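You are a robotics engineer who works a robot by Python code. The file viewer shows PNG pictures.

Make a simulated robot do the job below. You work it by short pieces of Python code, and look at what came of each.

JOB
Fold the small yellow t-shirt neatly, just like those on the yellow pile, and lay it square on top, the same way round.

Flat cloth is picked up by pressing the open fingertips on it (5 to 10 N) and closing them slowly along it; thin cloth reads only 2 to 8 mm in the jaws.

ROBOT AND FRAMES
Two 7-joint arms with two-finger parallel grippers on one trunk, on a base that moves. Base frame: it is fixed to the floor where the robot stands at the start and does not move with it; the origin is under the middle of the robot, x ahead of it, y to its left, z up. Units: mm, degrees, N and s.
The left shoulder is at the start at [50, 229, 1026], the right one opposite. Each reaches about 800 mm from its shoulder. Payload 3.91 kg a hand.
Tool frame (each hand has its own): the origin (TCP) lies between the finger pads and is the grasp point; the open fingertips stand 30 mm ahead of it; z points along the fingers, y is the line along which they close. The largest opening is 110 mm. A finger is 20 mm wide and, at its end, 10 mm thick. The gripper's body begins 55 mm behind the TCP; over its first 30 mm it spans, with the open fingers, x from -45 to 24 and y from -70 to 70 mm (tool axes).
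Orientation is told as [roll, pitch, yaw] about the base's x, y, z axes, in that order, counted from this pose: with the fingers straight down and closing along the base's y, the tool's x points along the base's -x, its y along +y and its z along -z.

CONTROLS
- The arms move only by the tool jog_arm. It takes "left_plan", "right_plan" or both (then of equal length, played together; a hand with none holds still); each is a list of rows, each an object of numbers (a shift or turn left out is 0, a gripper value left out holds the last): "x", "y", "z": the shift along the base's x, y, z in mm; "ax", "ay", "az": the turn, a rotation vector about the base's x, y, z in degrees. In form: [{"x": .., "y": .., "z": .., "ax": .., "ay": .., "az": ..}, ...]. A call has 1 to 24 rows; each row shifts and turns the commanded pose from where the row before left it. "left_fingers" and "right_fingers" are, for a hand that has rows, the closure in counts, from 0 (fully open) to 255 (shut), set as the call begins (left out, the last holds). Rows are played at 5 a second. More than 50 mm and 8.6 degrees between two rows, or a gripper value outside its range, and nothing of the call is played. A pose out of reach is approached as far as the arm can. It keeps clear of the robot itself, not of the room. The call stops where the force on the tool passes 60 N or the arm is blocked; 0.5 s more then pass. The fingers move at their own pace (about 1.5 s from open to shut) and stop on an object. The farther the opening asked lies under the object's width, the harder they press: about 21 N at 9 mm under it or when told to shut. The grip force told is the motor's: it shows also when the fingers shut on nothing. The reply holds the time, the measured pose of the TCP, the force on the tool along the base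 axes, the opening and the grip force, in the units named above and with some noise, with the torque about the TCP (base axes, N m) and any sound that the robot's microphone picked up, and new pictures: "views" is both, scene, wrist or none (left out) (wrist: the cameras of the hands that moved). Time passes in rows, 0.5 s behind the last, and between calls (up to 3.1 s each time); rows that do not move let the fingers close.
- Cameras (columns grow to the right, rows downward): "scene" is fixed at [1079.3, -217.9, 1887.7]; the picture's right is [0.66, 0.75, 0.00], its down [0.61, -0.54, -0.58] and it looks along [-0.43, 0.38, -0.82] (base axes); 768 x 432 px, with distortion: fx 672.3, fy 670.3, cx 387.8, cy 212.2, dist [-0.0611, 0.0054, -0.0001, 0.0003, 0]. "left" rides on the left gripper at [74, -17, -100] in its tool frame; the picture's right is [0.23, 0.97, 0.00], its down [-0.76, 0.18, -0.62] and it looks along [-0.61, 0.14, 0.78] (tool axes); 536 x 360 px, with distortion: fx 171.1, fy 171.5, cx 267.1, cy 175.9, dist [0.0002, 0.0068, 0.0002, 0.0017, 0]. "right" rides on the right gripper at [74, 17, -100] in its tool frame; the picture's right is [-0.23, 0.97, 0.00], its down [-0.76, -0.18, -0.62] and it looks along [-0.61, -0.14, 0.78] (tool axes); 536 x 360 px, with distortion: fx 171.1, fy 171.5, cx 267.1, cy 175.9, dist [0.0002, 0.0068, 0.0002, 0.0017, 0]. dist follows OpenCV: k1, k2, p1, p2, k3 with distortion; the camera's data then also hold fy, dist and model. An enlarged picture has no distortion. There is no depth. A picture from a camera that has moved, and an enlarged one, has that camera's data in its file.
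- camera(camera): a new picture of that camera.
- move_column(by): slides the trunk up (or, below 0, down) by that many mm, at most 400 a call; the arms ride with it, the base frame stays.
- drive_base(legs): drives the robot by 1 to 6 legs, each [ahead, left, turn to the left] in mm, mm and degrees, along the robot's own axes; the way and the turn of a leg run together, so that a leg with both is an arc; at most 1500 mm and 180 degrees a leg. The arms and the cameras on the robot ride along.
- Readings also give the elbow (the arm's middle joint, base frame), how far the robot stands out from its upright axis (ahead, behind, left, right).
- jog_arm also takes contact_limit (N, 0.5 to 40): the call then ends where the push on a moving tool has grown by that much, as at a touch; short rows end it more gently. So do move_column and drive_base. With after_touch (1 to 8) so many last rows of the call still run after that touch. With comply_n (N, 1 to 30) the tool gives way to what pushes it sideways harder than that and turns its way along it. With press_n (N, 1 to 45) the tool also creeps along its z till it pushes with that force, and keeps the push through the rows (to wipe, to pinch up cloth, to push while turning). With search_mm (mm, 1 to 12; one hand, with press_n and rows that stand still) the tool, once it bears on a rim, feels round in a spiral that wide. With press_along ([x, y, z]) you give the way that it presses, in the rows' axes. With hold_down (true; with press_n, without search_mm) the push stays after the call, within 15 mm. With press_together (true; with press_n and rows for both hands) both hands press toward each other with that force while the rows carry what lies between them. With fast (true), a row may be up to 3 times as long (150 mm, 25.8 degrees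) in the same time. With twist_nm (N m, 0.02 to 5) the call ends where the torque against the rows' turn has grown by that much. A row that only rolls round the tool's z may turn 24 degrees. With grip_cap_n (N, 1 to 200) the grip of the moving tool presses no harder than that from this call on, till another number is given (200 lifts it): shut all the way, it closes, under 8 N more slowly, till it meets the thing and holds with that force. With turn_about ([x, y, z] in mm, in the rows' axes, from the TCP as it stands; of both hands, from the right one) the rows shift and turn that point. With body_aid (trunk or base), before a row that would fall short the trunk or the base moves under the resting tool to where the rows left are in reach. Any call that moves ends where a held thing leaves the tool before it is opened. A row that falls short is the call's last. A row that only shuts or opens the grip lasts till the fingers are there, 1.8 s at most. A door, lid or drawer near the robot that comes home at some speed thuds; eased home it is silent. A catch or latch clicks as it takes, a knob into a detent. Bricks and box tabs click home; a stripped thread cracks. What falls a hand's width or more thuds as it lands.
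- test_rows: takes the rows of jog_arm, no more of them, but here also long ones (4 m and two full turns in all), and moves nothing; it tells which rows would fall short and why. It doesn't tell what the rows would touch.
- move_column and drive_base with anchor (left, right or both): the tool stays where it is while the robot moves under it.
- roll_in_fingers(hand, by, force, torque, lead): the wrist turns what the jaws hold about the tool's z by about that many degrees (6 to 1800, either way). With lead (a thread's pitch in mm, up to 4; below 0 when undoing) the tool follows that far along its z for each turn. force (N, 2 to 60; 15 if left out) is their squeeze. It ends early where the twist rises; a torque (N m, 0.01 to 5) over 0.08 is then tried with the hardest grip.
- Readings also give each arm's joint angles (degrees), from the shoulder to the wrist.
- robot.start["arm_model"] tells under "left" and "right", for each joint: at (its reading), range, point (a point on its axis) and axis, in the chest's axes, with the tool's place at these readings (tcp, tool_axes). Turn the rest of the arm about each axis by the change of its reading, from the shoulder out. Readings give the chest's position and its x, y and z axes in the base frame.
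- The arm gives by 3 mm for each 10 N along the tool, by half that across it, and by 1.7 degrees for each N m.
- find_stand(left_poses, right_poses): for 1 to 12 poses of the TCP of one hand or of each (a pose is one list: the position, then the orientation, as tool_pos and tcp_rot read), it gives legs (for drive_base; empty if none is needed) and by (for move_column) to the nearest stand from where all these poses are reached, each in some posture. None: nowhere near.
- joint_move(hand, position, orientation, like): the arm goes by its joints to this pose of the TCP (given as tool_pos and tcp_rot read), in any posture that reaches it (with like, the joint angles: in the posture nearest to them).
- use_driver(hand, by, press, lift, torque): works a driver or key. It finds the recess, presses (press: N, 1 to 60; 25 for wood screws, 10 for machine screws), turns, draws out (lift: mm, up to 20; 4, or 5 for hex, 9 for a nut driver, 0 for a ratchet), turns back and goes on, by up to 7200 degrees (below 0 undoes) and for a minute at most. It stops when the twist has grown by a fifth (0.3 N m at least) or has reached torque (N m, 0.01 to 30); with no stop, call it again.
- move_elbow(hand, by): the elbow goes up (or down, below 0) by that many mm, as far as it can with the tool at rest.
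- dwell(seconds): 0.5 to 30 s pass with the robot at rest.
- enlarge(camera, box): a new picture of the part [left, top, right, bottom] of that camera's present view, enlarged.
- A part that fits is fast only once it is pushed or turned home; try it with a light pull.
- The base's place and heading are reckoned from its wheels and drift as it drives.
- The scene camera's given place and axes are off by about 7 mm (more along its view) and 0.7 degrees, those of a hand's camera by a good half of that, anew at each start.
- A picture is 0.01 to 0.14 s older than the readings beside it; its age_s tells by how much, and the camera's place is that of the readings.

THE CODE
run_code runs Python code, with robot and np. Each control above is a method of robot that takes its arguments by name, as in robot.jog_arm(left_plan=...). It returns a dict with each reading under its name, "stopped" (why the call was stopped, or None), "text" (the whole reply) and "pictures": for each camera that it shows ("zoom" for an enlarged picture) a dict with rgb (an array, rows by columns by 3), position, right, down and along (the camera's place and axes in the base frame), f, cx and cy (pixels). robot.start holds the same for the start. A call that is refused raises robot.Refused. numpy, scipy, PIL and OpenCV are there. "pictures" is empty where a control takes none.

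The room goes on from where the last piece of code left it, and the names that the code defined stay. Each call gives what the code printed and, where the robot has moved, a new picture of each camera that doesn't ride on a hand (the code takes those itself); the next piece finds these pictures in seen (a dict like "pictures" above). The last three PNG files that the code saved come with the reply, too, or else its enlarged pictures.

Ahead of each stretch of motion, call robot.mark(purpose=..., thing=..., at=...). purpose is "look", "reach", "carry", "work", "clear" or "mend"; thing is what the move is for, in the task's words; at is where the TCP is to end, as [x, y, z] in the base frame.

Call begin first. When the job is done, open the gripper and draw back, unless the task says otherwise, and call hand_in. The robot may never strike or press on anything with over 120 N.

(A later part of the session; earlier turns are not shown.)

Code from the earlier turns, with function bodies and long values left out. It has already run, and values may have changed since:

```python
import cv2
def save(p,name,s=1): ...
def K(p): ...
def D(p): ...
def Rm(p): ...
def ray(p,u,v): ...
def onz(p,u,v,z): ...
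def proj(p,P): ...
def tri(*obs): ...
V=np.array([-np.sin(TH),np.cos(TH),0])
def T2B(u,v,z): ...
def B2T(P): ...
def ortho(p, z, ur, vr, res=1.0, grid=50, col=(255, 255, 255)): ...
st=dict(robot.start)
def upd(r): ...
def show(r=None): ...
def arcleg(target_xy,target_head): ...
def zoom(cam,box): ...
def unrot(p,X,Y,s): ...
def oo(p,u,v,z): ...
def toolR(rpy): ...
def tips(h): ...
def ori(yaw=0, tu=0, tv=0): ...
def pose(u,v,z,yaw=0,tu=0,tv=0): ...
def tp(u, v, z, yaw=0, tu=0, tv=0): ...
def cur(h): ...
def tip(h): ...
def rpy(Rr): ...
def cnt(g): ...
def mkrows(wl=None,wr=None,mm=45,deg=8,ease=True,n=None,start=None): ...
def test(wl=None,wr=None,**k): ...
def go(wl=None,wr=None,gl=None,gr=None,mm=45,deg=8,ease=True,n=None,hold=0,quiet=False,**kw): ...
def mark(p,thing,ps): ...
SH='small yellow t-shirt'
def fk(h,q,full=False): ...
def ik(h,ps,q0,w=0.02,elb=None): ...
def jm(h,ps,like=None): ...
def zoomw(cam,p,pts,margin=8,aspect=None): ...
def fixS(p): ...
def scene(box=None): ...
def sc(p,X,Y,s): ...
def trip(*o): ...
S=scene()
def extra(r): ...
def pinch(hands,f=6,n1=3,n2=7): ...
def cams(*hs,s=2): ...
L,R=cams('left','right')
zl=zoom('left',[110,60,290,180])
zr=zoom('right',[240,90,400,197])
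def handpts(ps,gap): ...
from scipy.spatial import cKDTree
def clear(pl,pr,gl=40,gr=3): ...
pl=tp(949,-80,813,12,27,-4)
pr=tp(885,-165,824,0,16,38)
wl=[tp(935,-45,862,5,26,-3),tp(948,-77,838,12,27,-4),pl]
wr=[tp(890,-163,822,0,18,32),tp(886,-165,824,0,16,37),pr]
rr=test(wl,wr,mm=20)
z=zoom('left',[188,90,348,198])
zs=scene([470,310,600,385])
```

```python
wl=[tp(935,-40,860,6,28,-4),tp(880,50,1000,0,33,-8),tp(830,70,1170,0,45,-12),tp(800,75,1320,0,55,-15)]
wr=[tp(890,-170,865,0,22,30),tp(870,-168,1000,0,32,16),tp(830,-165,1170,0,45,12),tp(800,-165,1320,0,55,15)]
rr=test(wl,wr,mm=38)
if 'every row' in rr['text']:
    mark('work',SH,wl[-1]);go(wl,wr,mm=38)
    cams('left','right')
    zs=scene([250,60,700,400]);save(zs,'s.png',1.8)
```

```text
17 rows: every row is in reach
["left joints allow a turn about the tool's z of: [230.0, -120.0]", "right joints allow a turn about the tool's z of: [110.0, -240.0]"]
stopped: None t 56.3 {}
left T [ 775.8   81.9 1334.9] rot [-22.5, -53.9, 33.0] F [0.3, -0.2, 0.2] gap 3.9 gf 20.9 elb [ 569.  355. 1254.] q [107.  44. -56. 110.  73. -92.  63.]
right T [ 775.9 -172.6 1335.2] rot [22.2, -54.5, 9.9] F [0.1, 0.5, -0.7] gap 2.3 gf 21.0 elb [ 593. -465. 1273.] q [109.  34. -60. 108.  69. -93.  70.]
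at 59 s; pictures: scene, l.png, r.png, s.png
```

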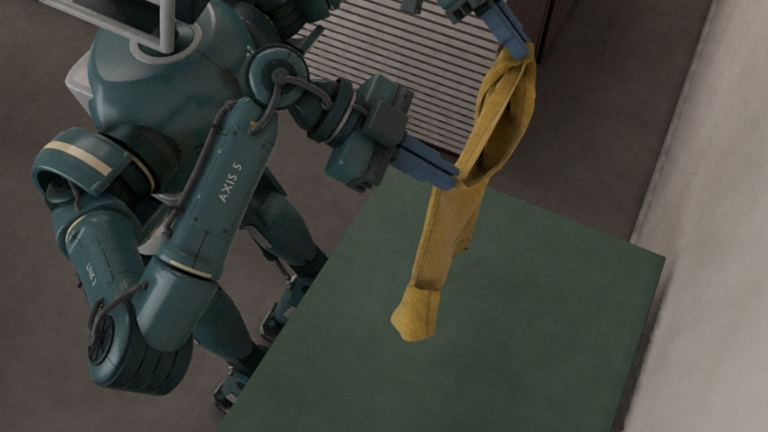

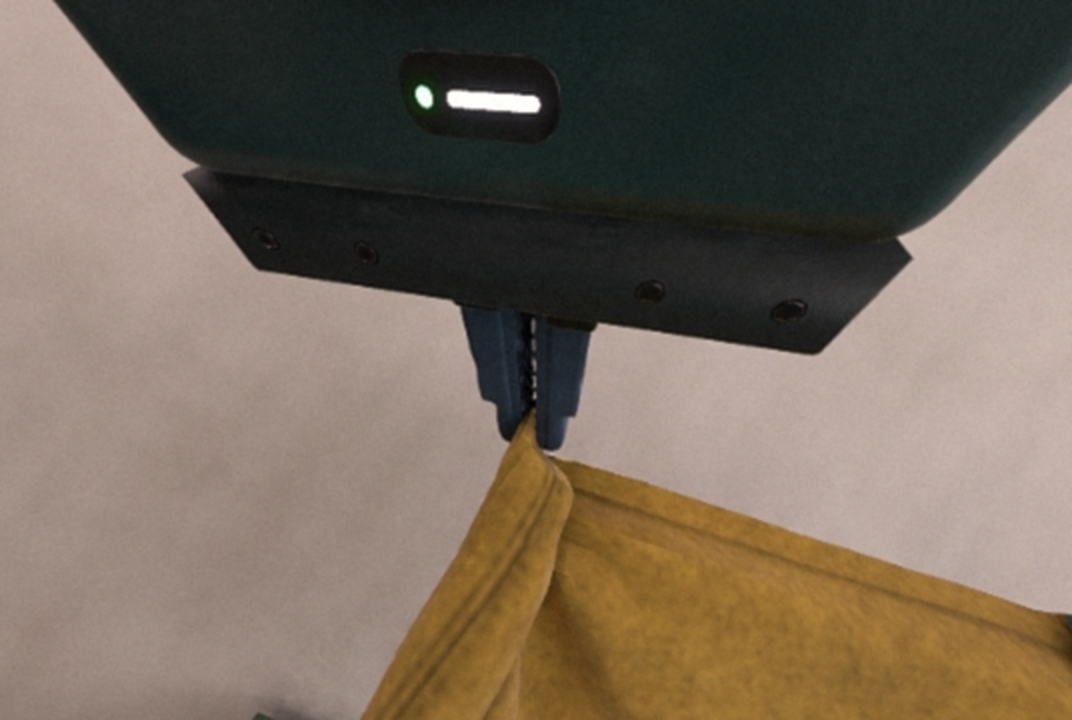

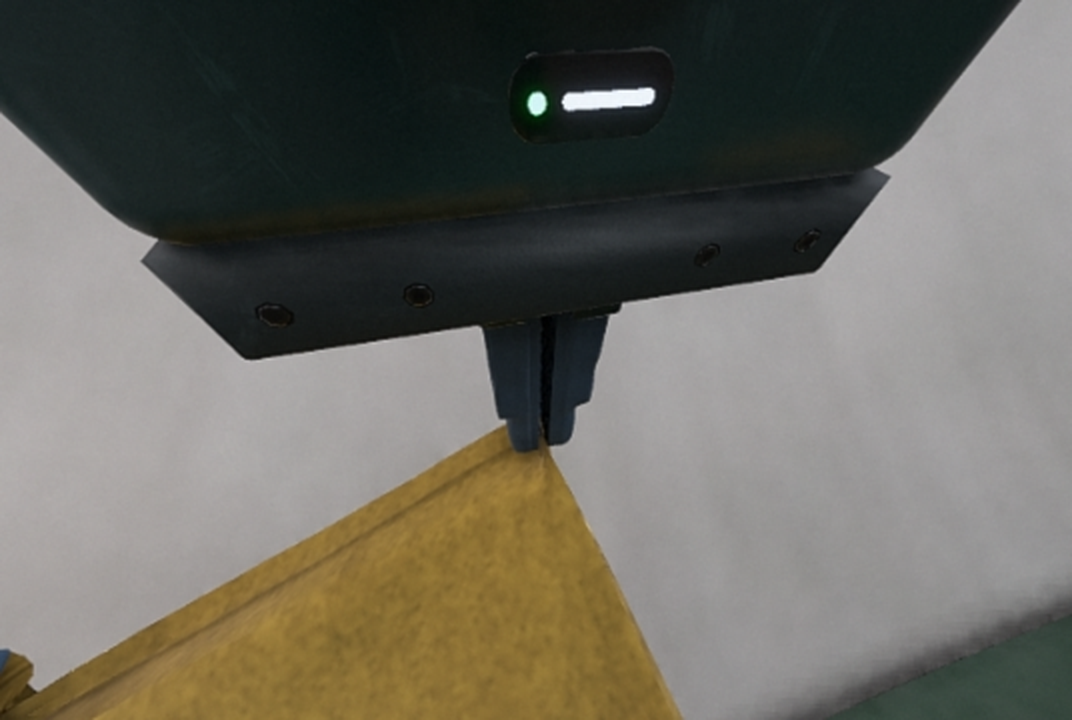

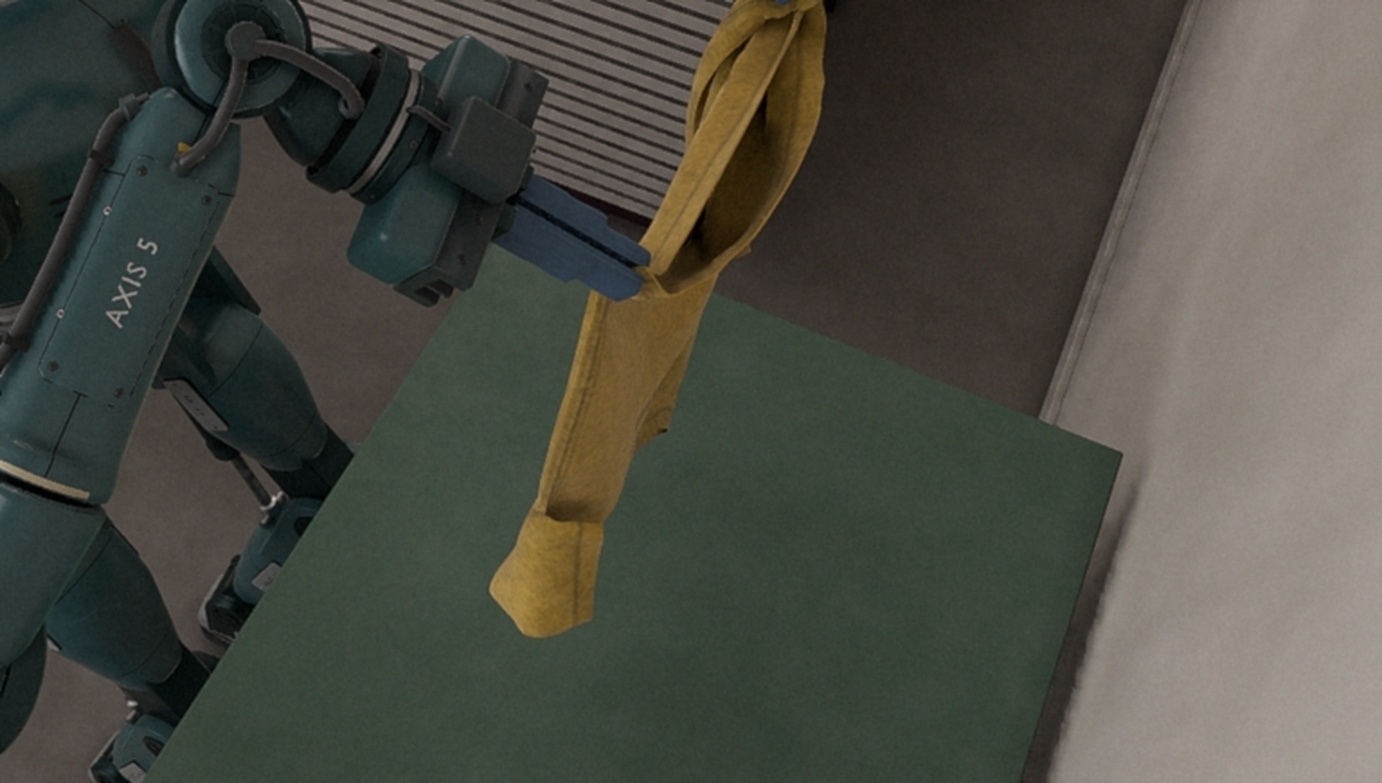

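```python
zs=scene([430,15,600,125]);save(zs,'a.png',1.8)
zl=zoom('left',[170,40,350,160]);save(np.rot90(zl['rgb'],2),'b.png',2)
zs=scene([330,200,560,350]);save(zs,'c.png',1.6)
```

```text
at 63 s; pictures: a.png, b.png, c.png
```

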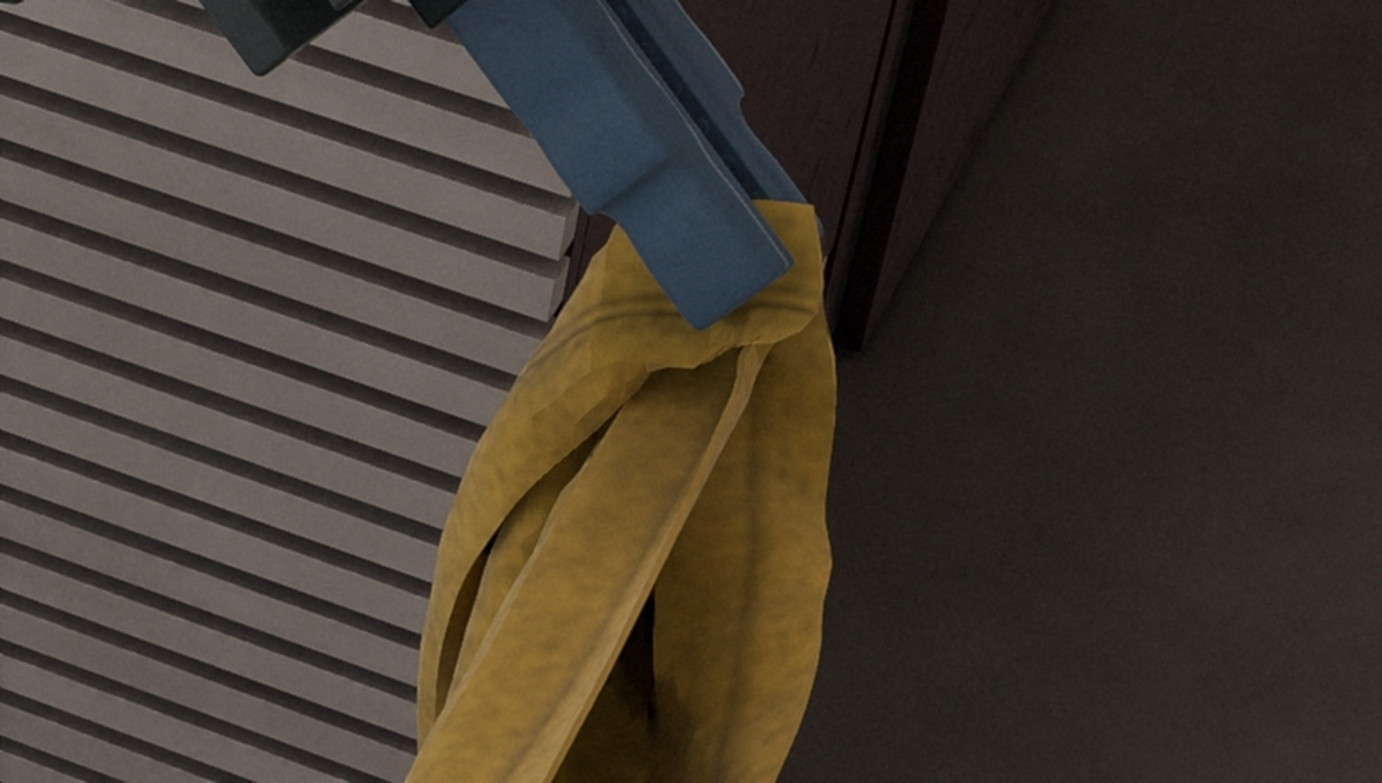

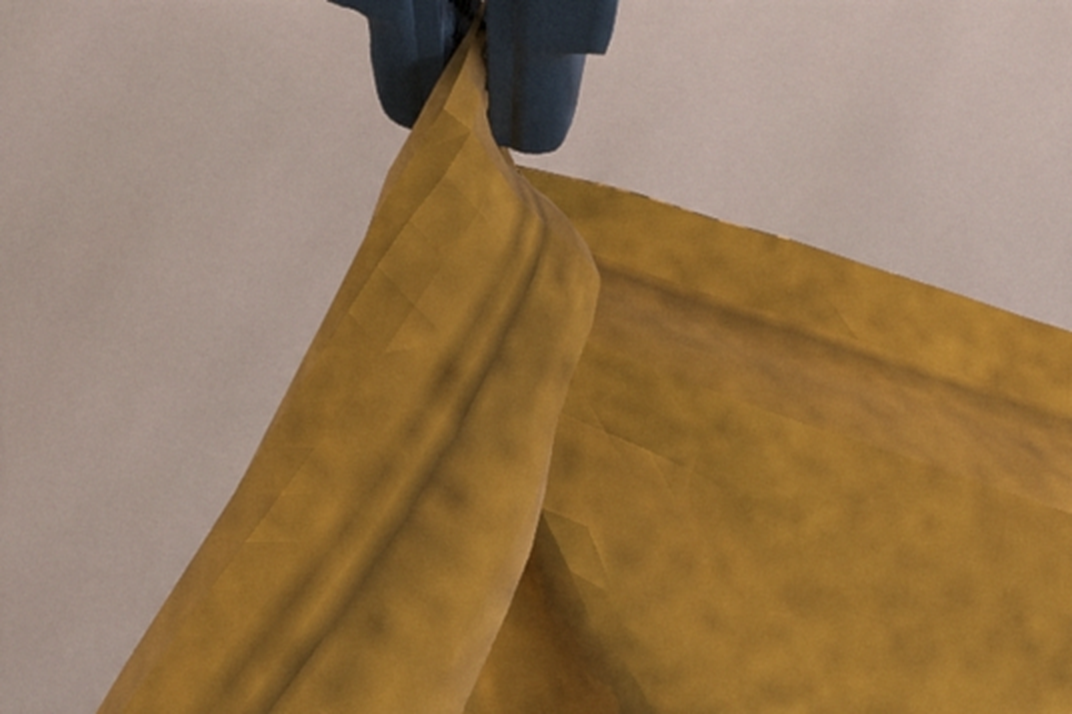

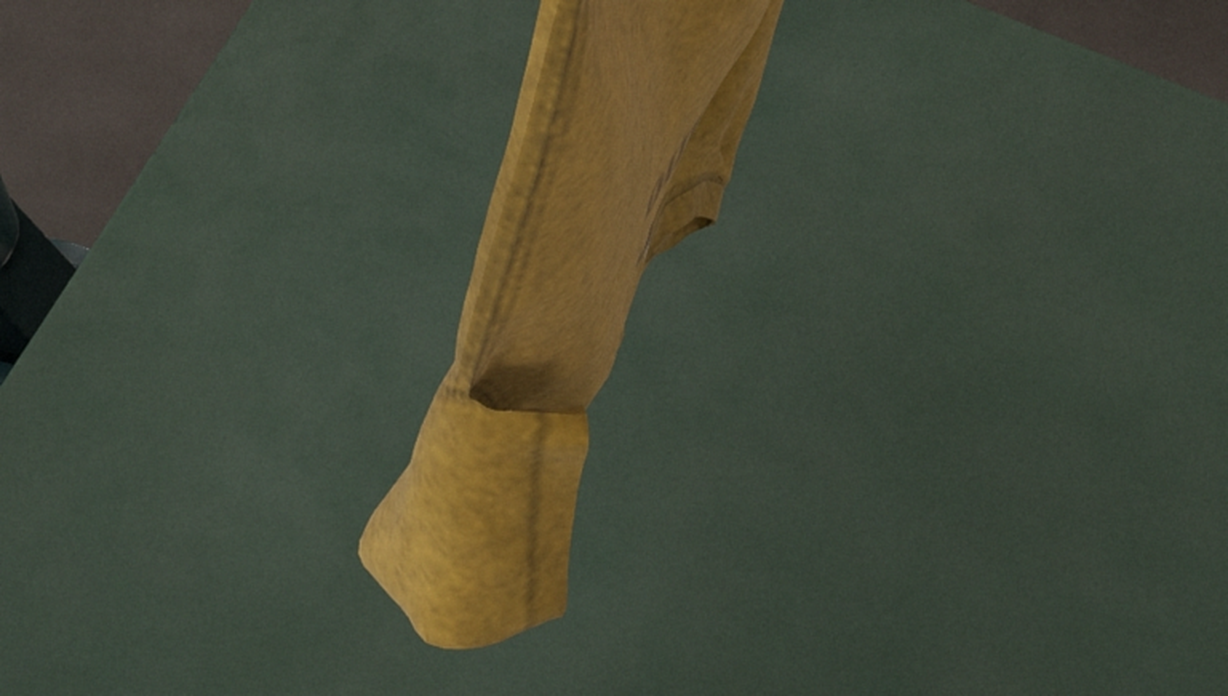

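```python
mark('work',SH,tp(800,100,1320,0,55,-15))
d=V*4
r=upd(robot.jog_arm(left_plan=[{'x':d[0],'y':d[1]}]*7,right_plan=[{'x':-d[0],'y':-d[1]}]*7,contact_limit=1.5));show(r);print(extra(r),tip('left'),tip('right'))
zs=scene([400,15,620,200]);save(zs,'a.png',1.8)
zl=zoom('left',[170,40,350,160]);save(np.rot90(zl['rgb'],2),'b.png',2)
zr=zoom('right',[170,40,350,160]);save(np.rot90(zr['rgb'],2),'c.png',2)
```

```text
stopped: stopped in row 5 (right hand): the force on the tool changed by as much as was asked; the commanded pose now lies on the row's line, as far along as the tool got t 64.8 {}
left T [ 776.5   93.7 1333.4] rot [-22.5, -53.9, 33.0] F [0.5, -1.0, -0.7] gap 4.0 gf 20.6 elb [ 563.  363. 1249.] q [106.  46. -55. 110.  73. -92.  62.]
right T [ 776.  -183.3 1335.5] rot [22.3, -54.4, 9.9] F [-0.3, 1.6, -0.8] gap 2.3 gf 21.2 elb [ 590. -473. 1269.] q [109.  36. -59. 108.  69. -93.  69.]
["stopped in row 5 (right hand): the force on the tool changed by as much as was asked; the commanded pose now lies on the row's line, as far along as the tool got"] [ 800.75030046   87.04070294 1317.06960634] [ 800.39408246 -176.6140398  1319.34242512]
at 66 s; pictures: scene, a.png, b.png, c.png
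```

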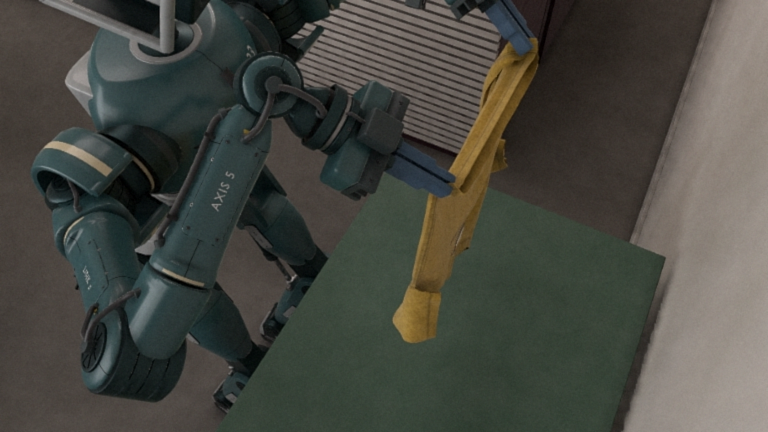

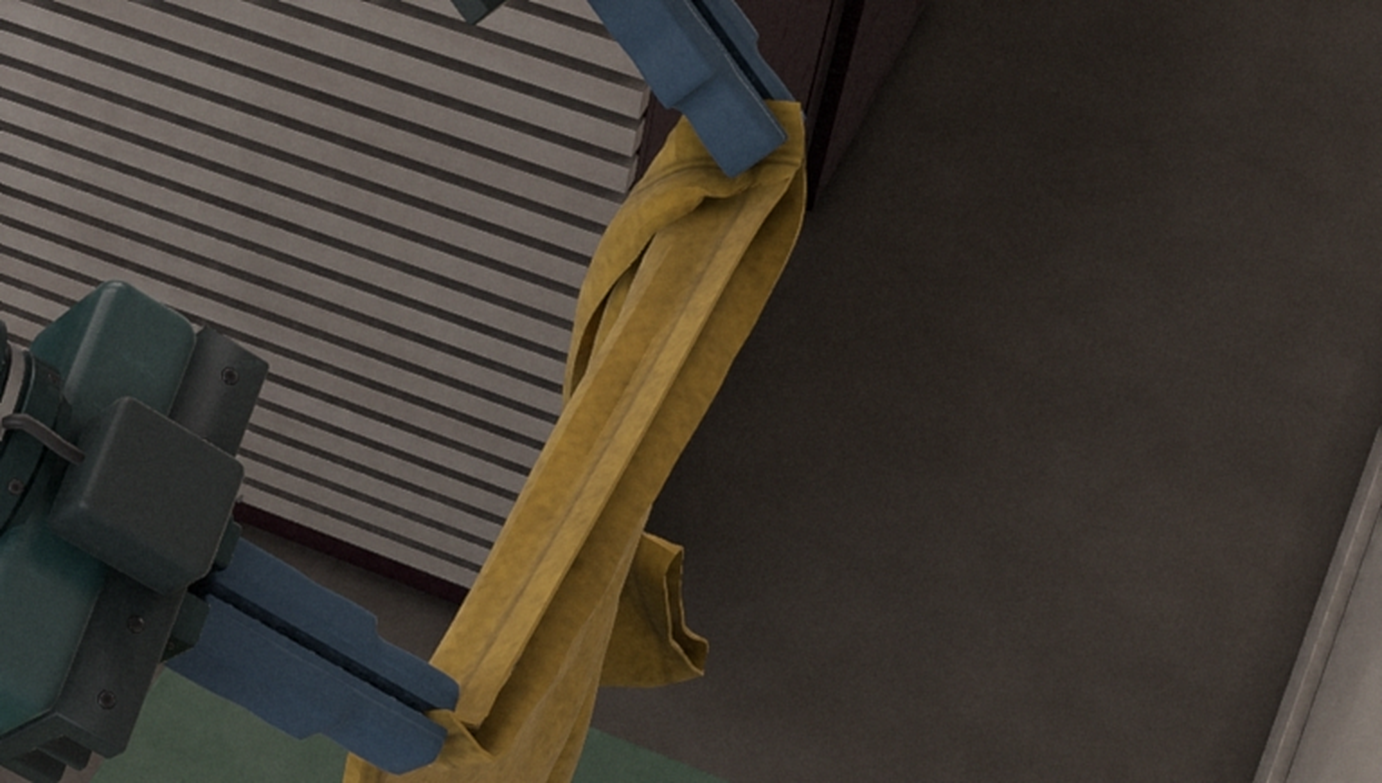

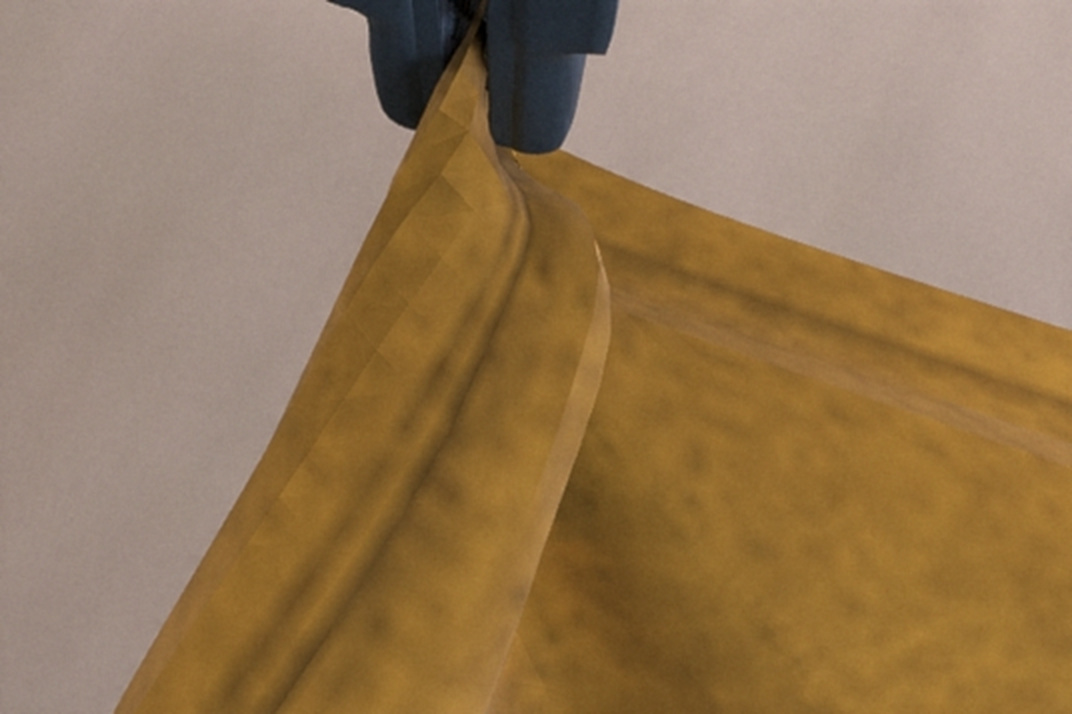

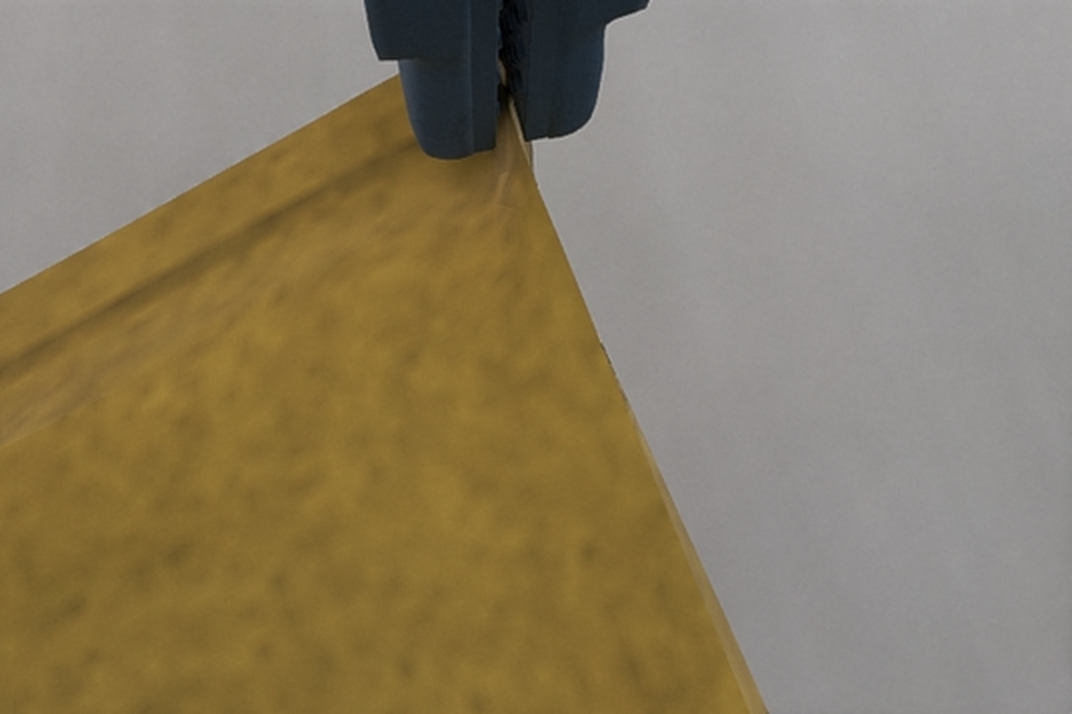

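```python
VC=-45
def both(lst,half,vc=None):
    vc=VC if vc is None else vc
    return [tp(u,vc+half,z,0,tu,-tv) for u,z,tu,tv in lst],[tp(u,vc-half,z,0,tu,tv) for u,z,tu,tv in lst]
p1=[(670,1300,42,32),(555,1272,25,48)]
p2=[(605,1205,25,42),(720,1088,27,28),(860,952,30,14),(965,855,33,6),(1012,814,34,4)]
a,b=both(p1,129);test(a,b,mm=35)
a,b=both(p1+p2,129);test(a,b,mm=35)
for h,w in(('left',a),('right',b)):
    q=np.array(st[h+'_joint angles'])
    for p in w:
        q,e,el=ik(h,p,q);print(h,q.round(),round(e,1),el.round())
```

```text
8 rows: every row is in reach
27 rows: every row is in reach
left [104.  59. -42. 125. 102. -90.  74.] 0.0 [ 510.  412. 1231.]
left [ 99.  80. -35. 134. 135. -76.  73.] 0.1 [ 408.  457. 1201.]
left [ 90.  81. -42. 138. 122. -71.  67.] 0.1 [ 412.  457. 1190.]
left [ 80.  67. -60. 131.  89. -71.  65.] 0.0 [ 485.  431. 1161.]
left [ 73.  48. -75. 104.  62. -66.  58.] 0.0 [ 563.  368. 1115.]
left [ 70.  30. -81.  71.  53. -55.  49.] 0.0 [ 610.  288. 1081.]
left [ 68.  18. -82.  48.  56. -47.  39.] 0.0 [ 628.  230. 1067.]
right [106.  46. -45. 125.  95. -92.  84.] 0.0 [ 557. -519. 1252.]
right [ 98.  59. -30. 137. 120. -80.  94.] 0.1 [ 510. -565. 1215.]
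right [ 88.  60. -38. 140. 108. -78.  87.] 0.1 [ 511. -567. 1185.]
right [ 78.  52. -58. 130.  80. -78.  76.] 0.0 [ 546. -540. 1143.]
right [ 72.  37. -74. 102.  57. -71.  64.] 0.0 [ 593. -478. 1101.]
right [ 69.  21. -81.  67.  49. -58.  53.] 0.0 [ 624. -397. 1074.]
right [ 68.   9. -81.  42.  52. -48.  42.] 0.0 [ 634. -333. 1064.]
at 66 s; pictures: scene
```

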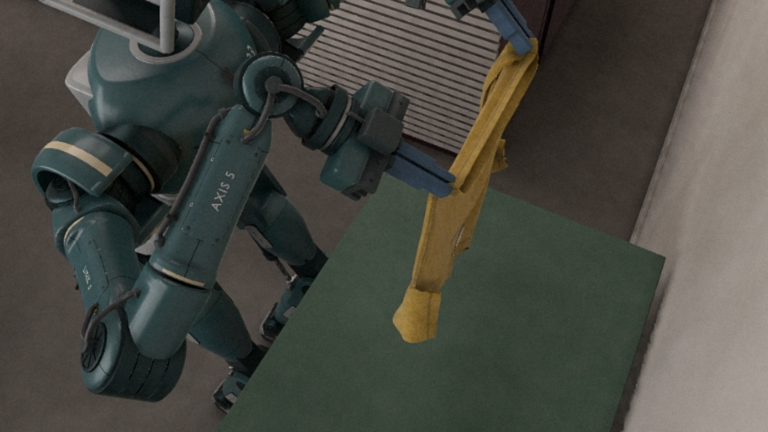

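```python
print(B2T(onz(S,478,162,0)))
a,b=both(p1,130);mark('work',SH,a[-1]);go(a,b,mm=30,deg=6,quiet=True)
zs=scene([150,100,600,432]);save(zs,'a.png',1.4)
a,b=both(p2,130);mark('work',SH,a[-1]);go(a,b,mm=36)
zs=scene([250,160,640,432]);save(zs,'b.png',1.8)
```

```text
[522.35534314 951.47024539   0.        ]
["left joints allow a turn about the tool's z of: [270.0, -100.0]", "right joints allow a turn about the tool's z of: [80.0, -280.0]"]
["left joints allow a turn about the tool's z of: [220.0, -180.0]", "right joints allow a turn about the tool's z of: [170.0, -220.0]"]
stopped: None t 73.7 {}
left T [994.7  86.6 839.1] rot [-4.4, -33.8, 22.6] F [0.0, -0.7, 0.6] gap 3.8 gf 21.3 elb [ 623.  226. 1052.] q [ 65.  17. -72.  48.  49. -50.  36.]
right T [ 995.3 -176.8  838.9] rot [4.8, -34.1, 19.8] F [-0.4, 0.9, 0.0] gap 2.3 gf 21.1 elb [ 631. -333. 1057.] q [ 67.   9. -76.  42.  48. -50.  41.]
at 74 s; pictures: scene, a.png, b.png
```

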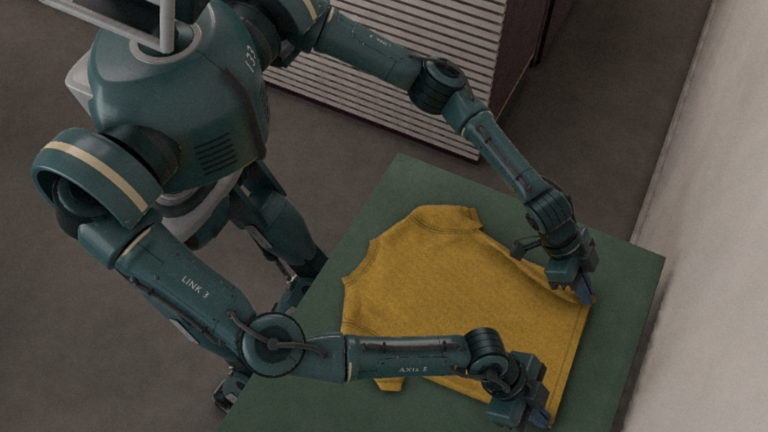

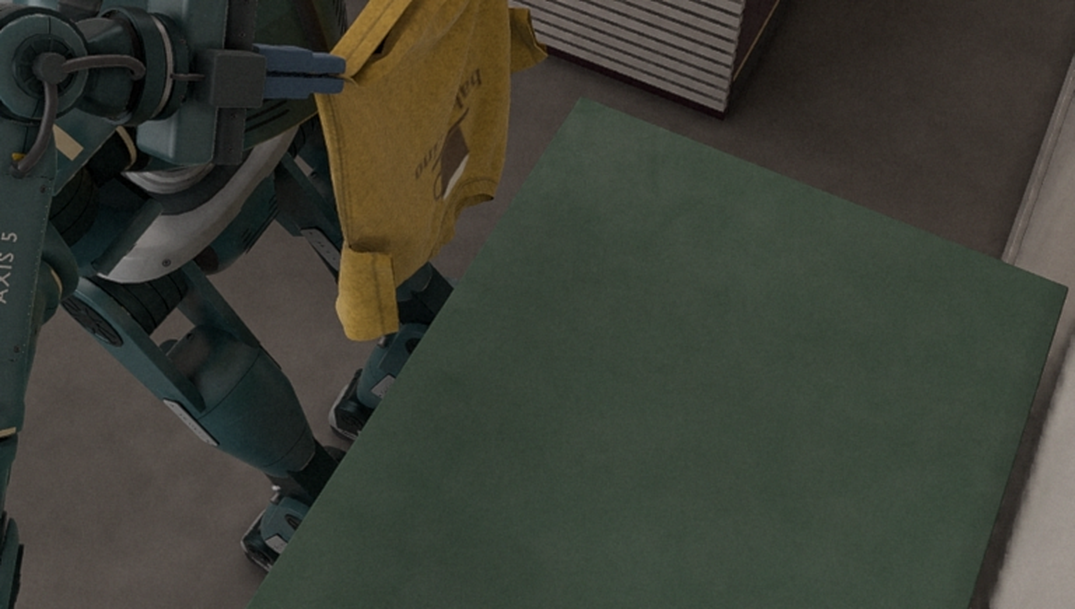

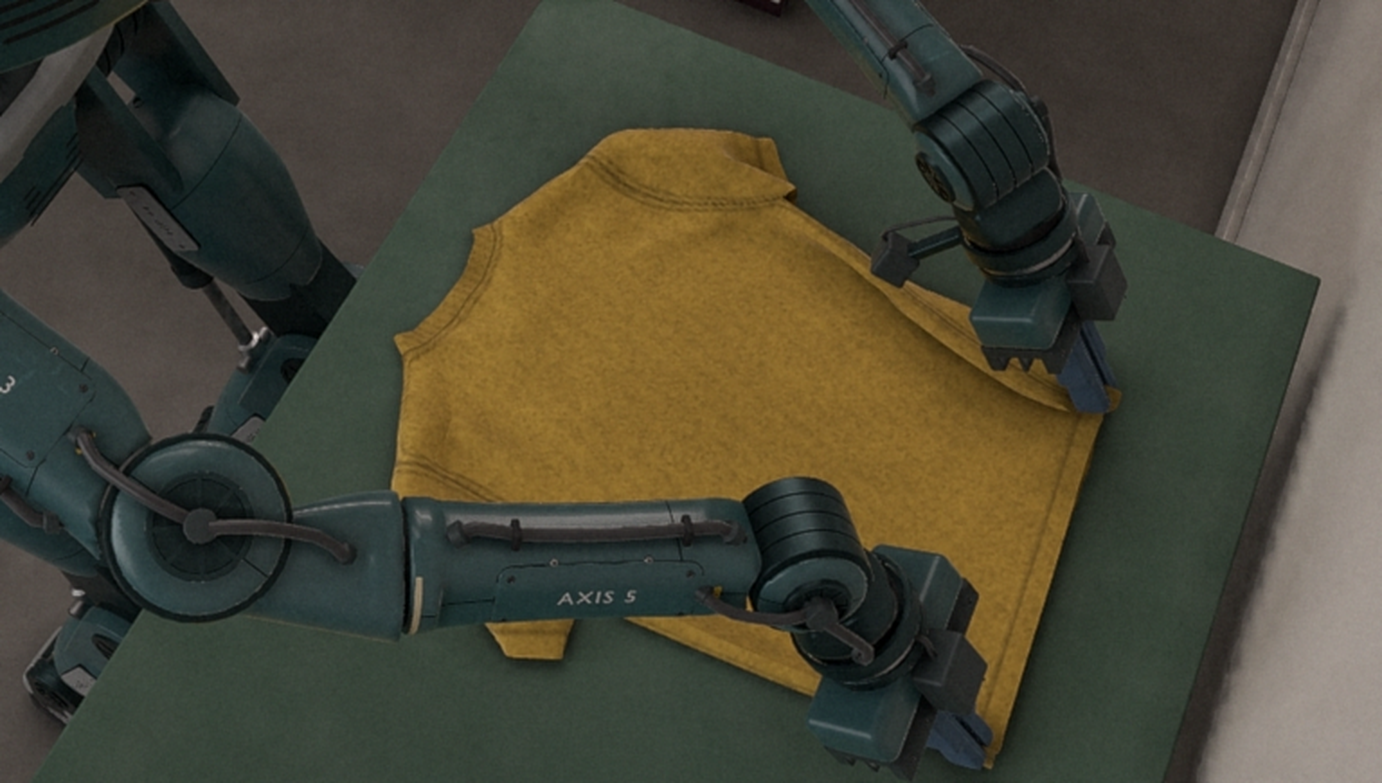

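```python
save(ortho(zs,804,(530,1070),(-330,250),0.5),'o.png')
z1=scene([385,185,505,253]);save(z1,'a.png',1.6)
z2=scene([320,345,440,413]);save(z2,'b.png',1.6)
```

```text
at 74 s; pictures: o.png, a.png, b.png
```

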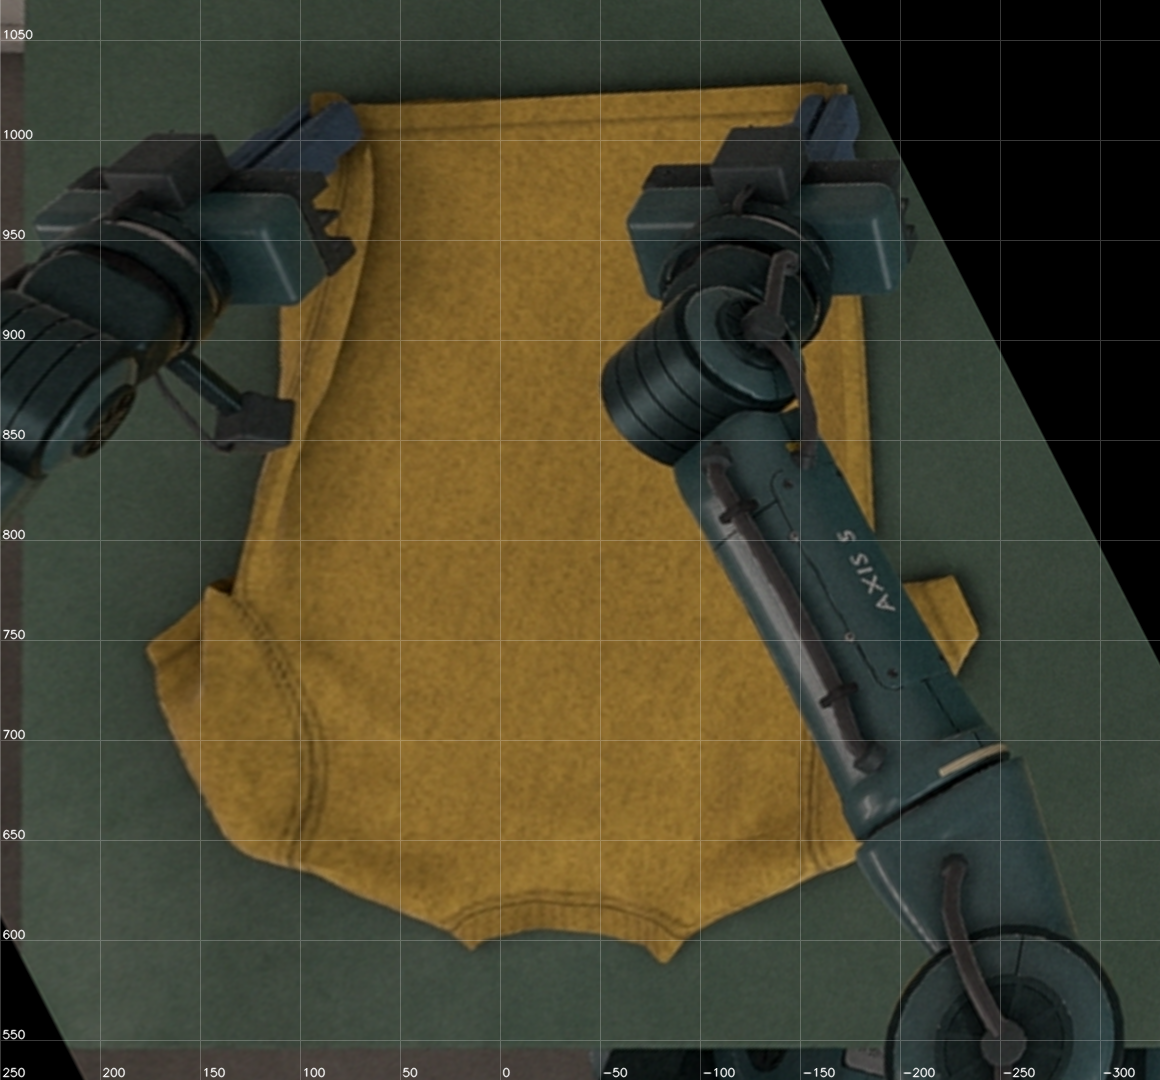

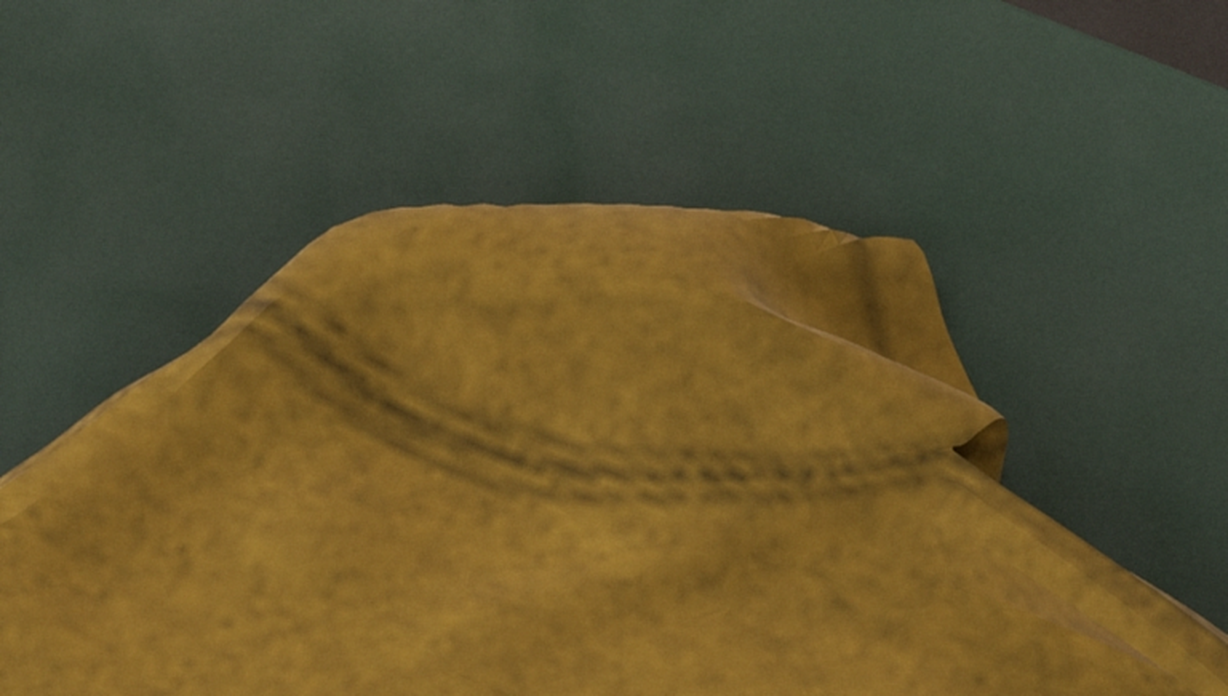

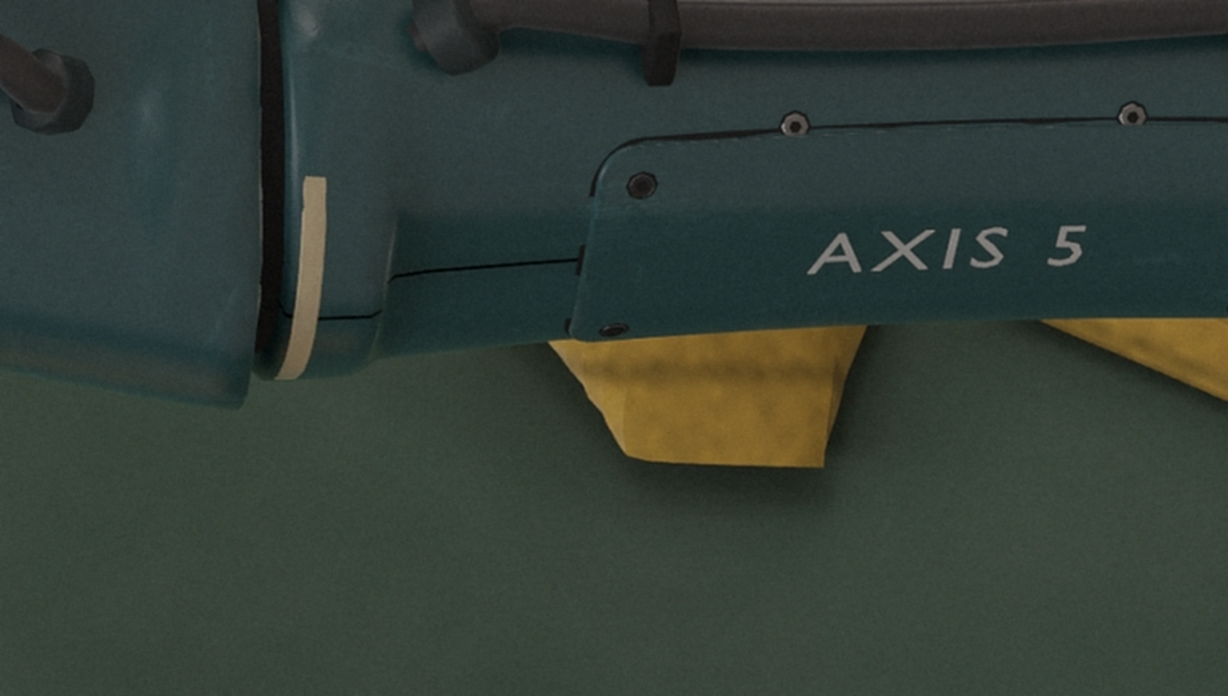

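```python
a,b=both([(1012,812,34,4)],141);mark('clear',SH,a[-1])
go(a,b,gl=30,gr=30,n=3,ease=False,quiet=True)
wl=[tp(1000,105,850,0,32,-4),tp(890,160,910,-15,18,-10),tp(770,195,900,-30,5,-12)]
wr=[tp(1000,-195,850,0,32,4),tp(890,-250,910,15,18,10),tp(770,-280,900,30,5,12)]
mark('reach',SH,wl[-1]);go(wl,wr,gl=45,gr=45,mm=40)
L,R=cams('left','right')
zs=scene([250,160,640,432]);save(ortho(zs,804,(530,1070),(-330,250),0.5),'o.png')
```

```text
["left joints allow a turn about the tool's z of: [210.0, -180.0]", "right joints allow a turn about the tool's z of: [170.0, -220.0]"]
["left joints allow a turn about the tool's z of: [180.0, -160.0]", "right joints allow a turn about the tool's z of: [150.0, -190.0]"]
stopped: None t 77.3 {}
left T [767.2 200.7 929.1] rot [-8.2, -10.8, -7.8] F [0.5, -0.2, -0.4] gap 44.8 gf 0.0 elb [ 503.  414. 1109.] q [ 64.  60. -68. 102.  84. -80.   8.]
right T [ 768.  -286.2  928.7] rot [7.8, -10.2, 50.7] F [-0.3, 0.0, 0.0] gap 45.3 gf 0.0 elb [ 538. -536. 1099.] q [ 66.  52. -70. 103.  80. -82.  18.]
at 77 s; pictures: scene, l.png, r.png, o.png
```

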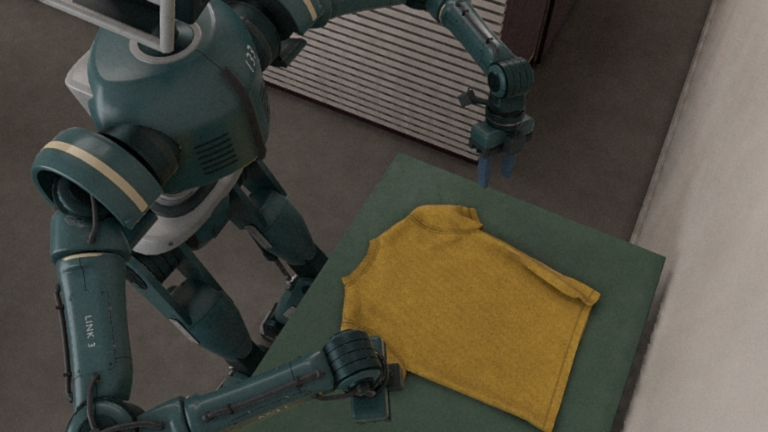

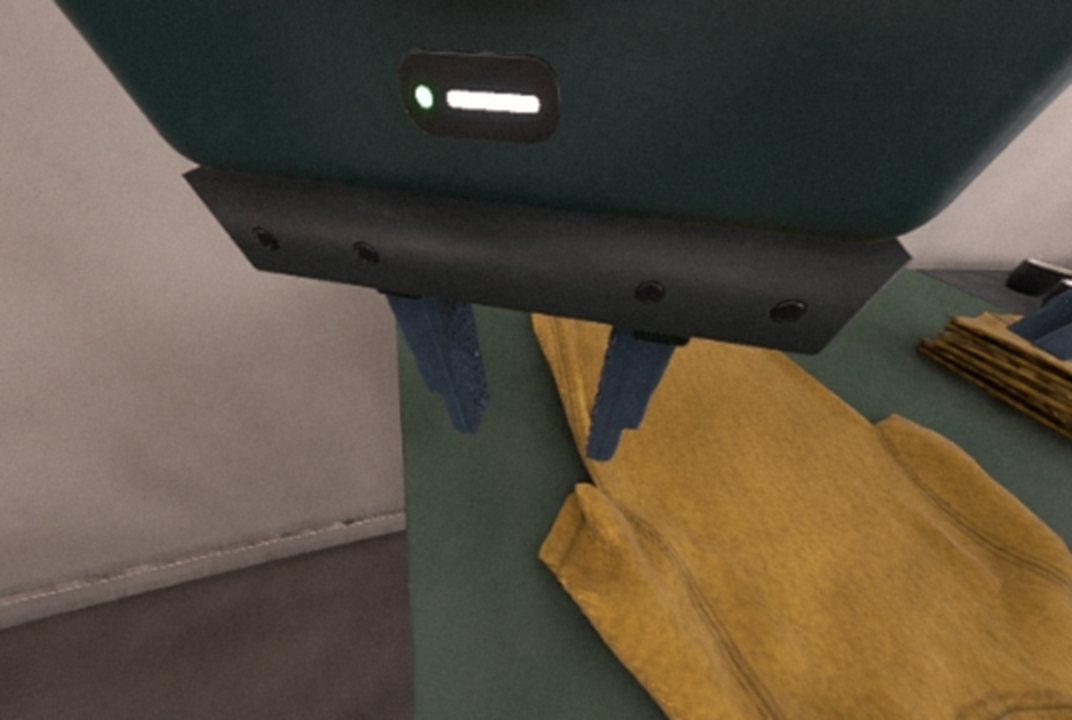

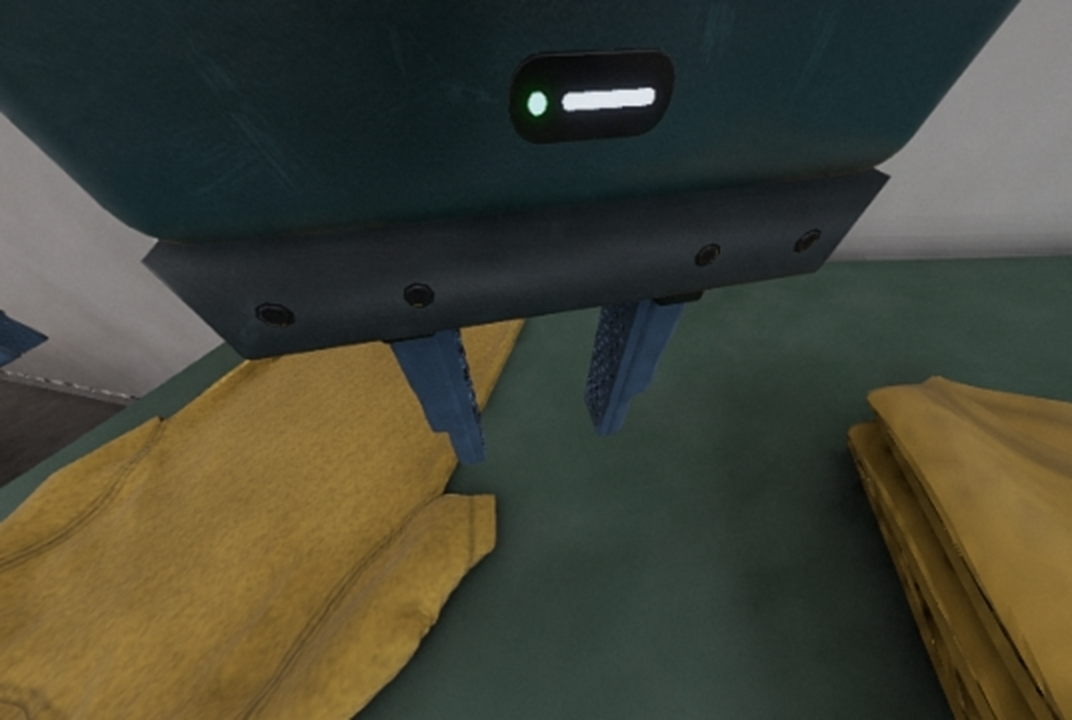

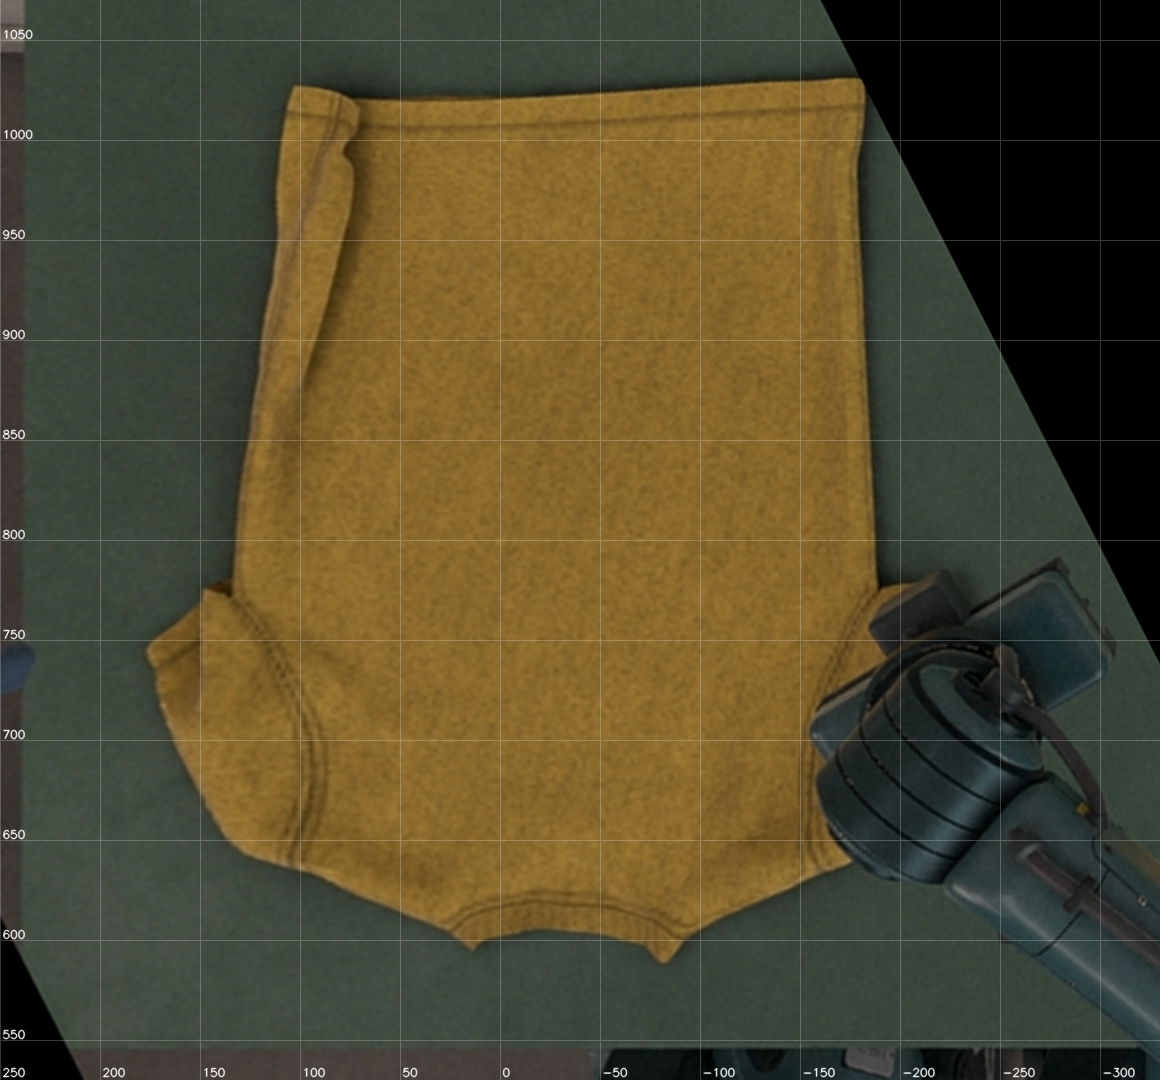

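```python
zl=zoom('left',[130,0,330,134]);save(np.rot90(zl['rgb'],2),'a.png',2.2)
zr=zoom('right',[240,0,440,134]);save(np.rot90(zr['rgb'],2),'b.png',2.2)
RP=R
zp=zoom('right',[0,0,268,180]);zpl=zoom('left',[0,130,110,204]);save(np.hstack([np.rot90(zp['rgb'],2),np.rot90(zpl['rgb'],2)[:zp['rgb'].shape[0]]]) if zp['rgb'].shape[0]<=zpl['rgb'].shape[0] else np.rot90(zp['rgb'],2),'c.png',1.5)
print(zp['rgb'].shape,zpl['rgb'].shape)
```

```text
(357, 536, 3) (357, 536, 3)
at 77 s; pictures: a.png, b.png, c.png
```

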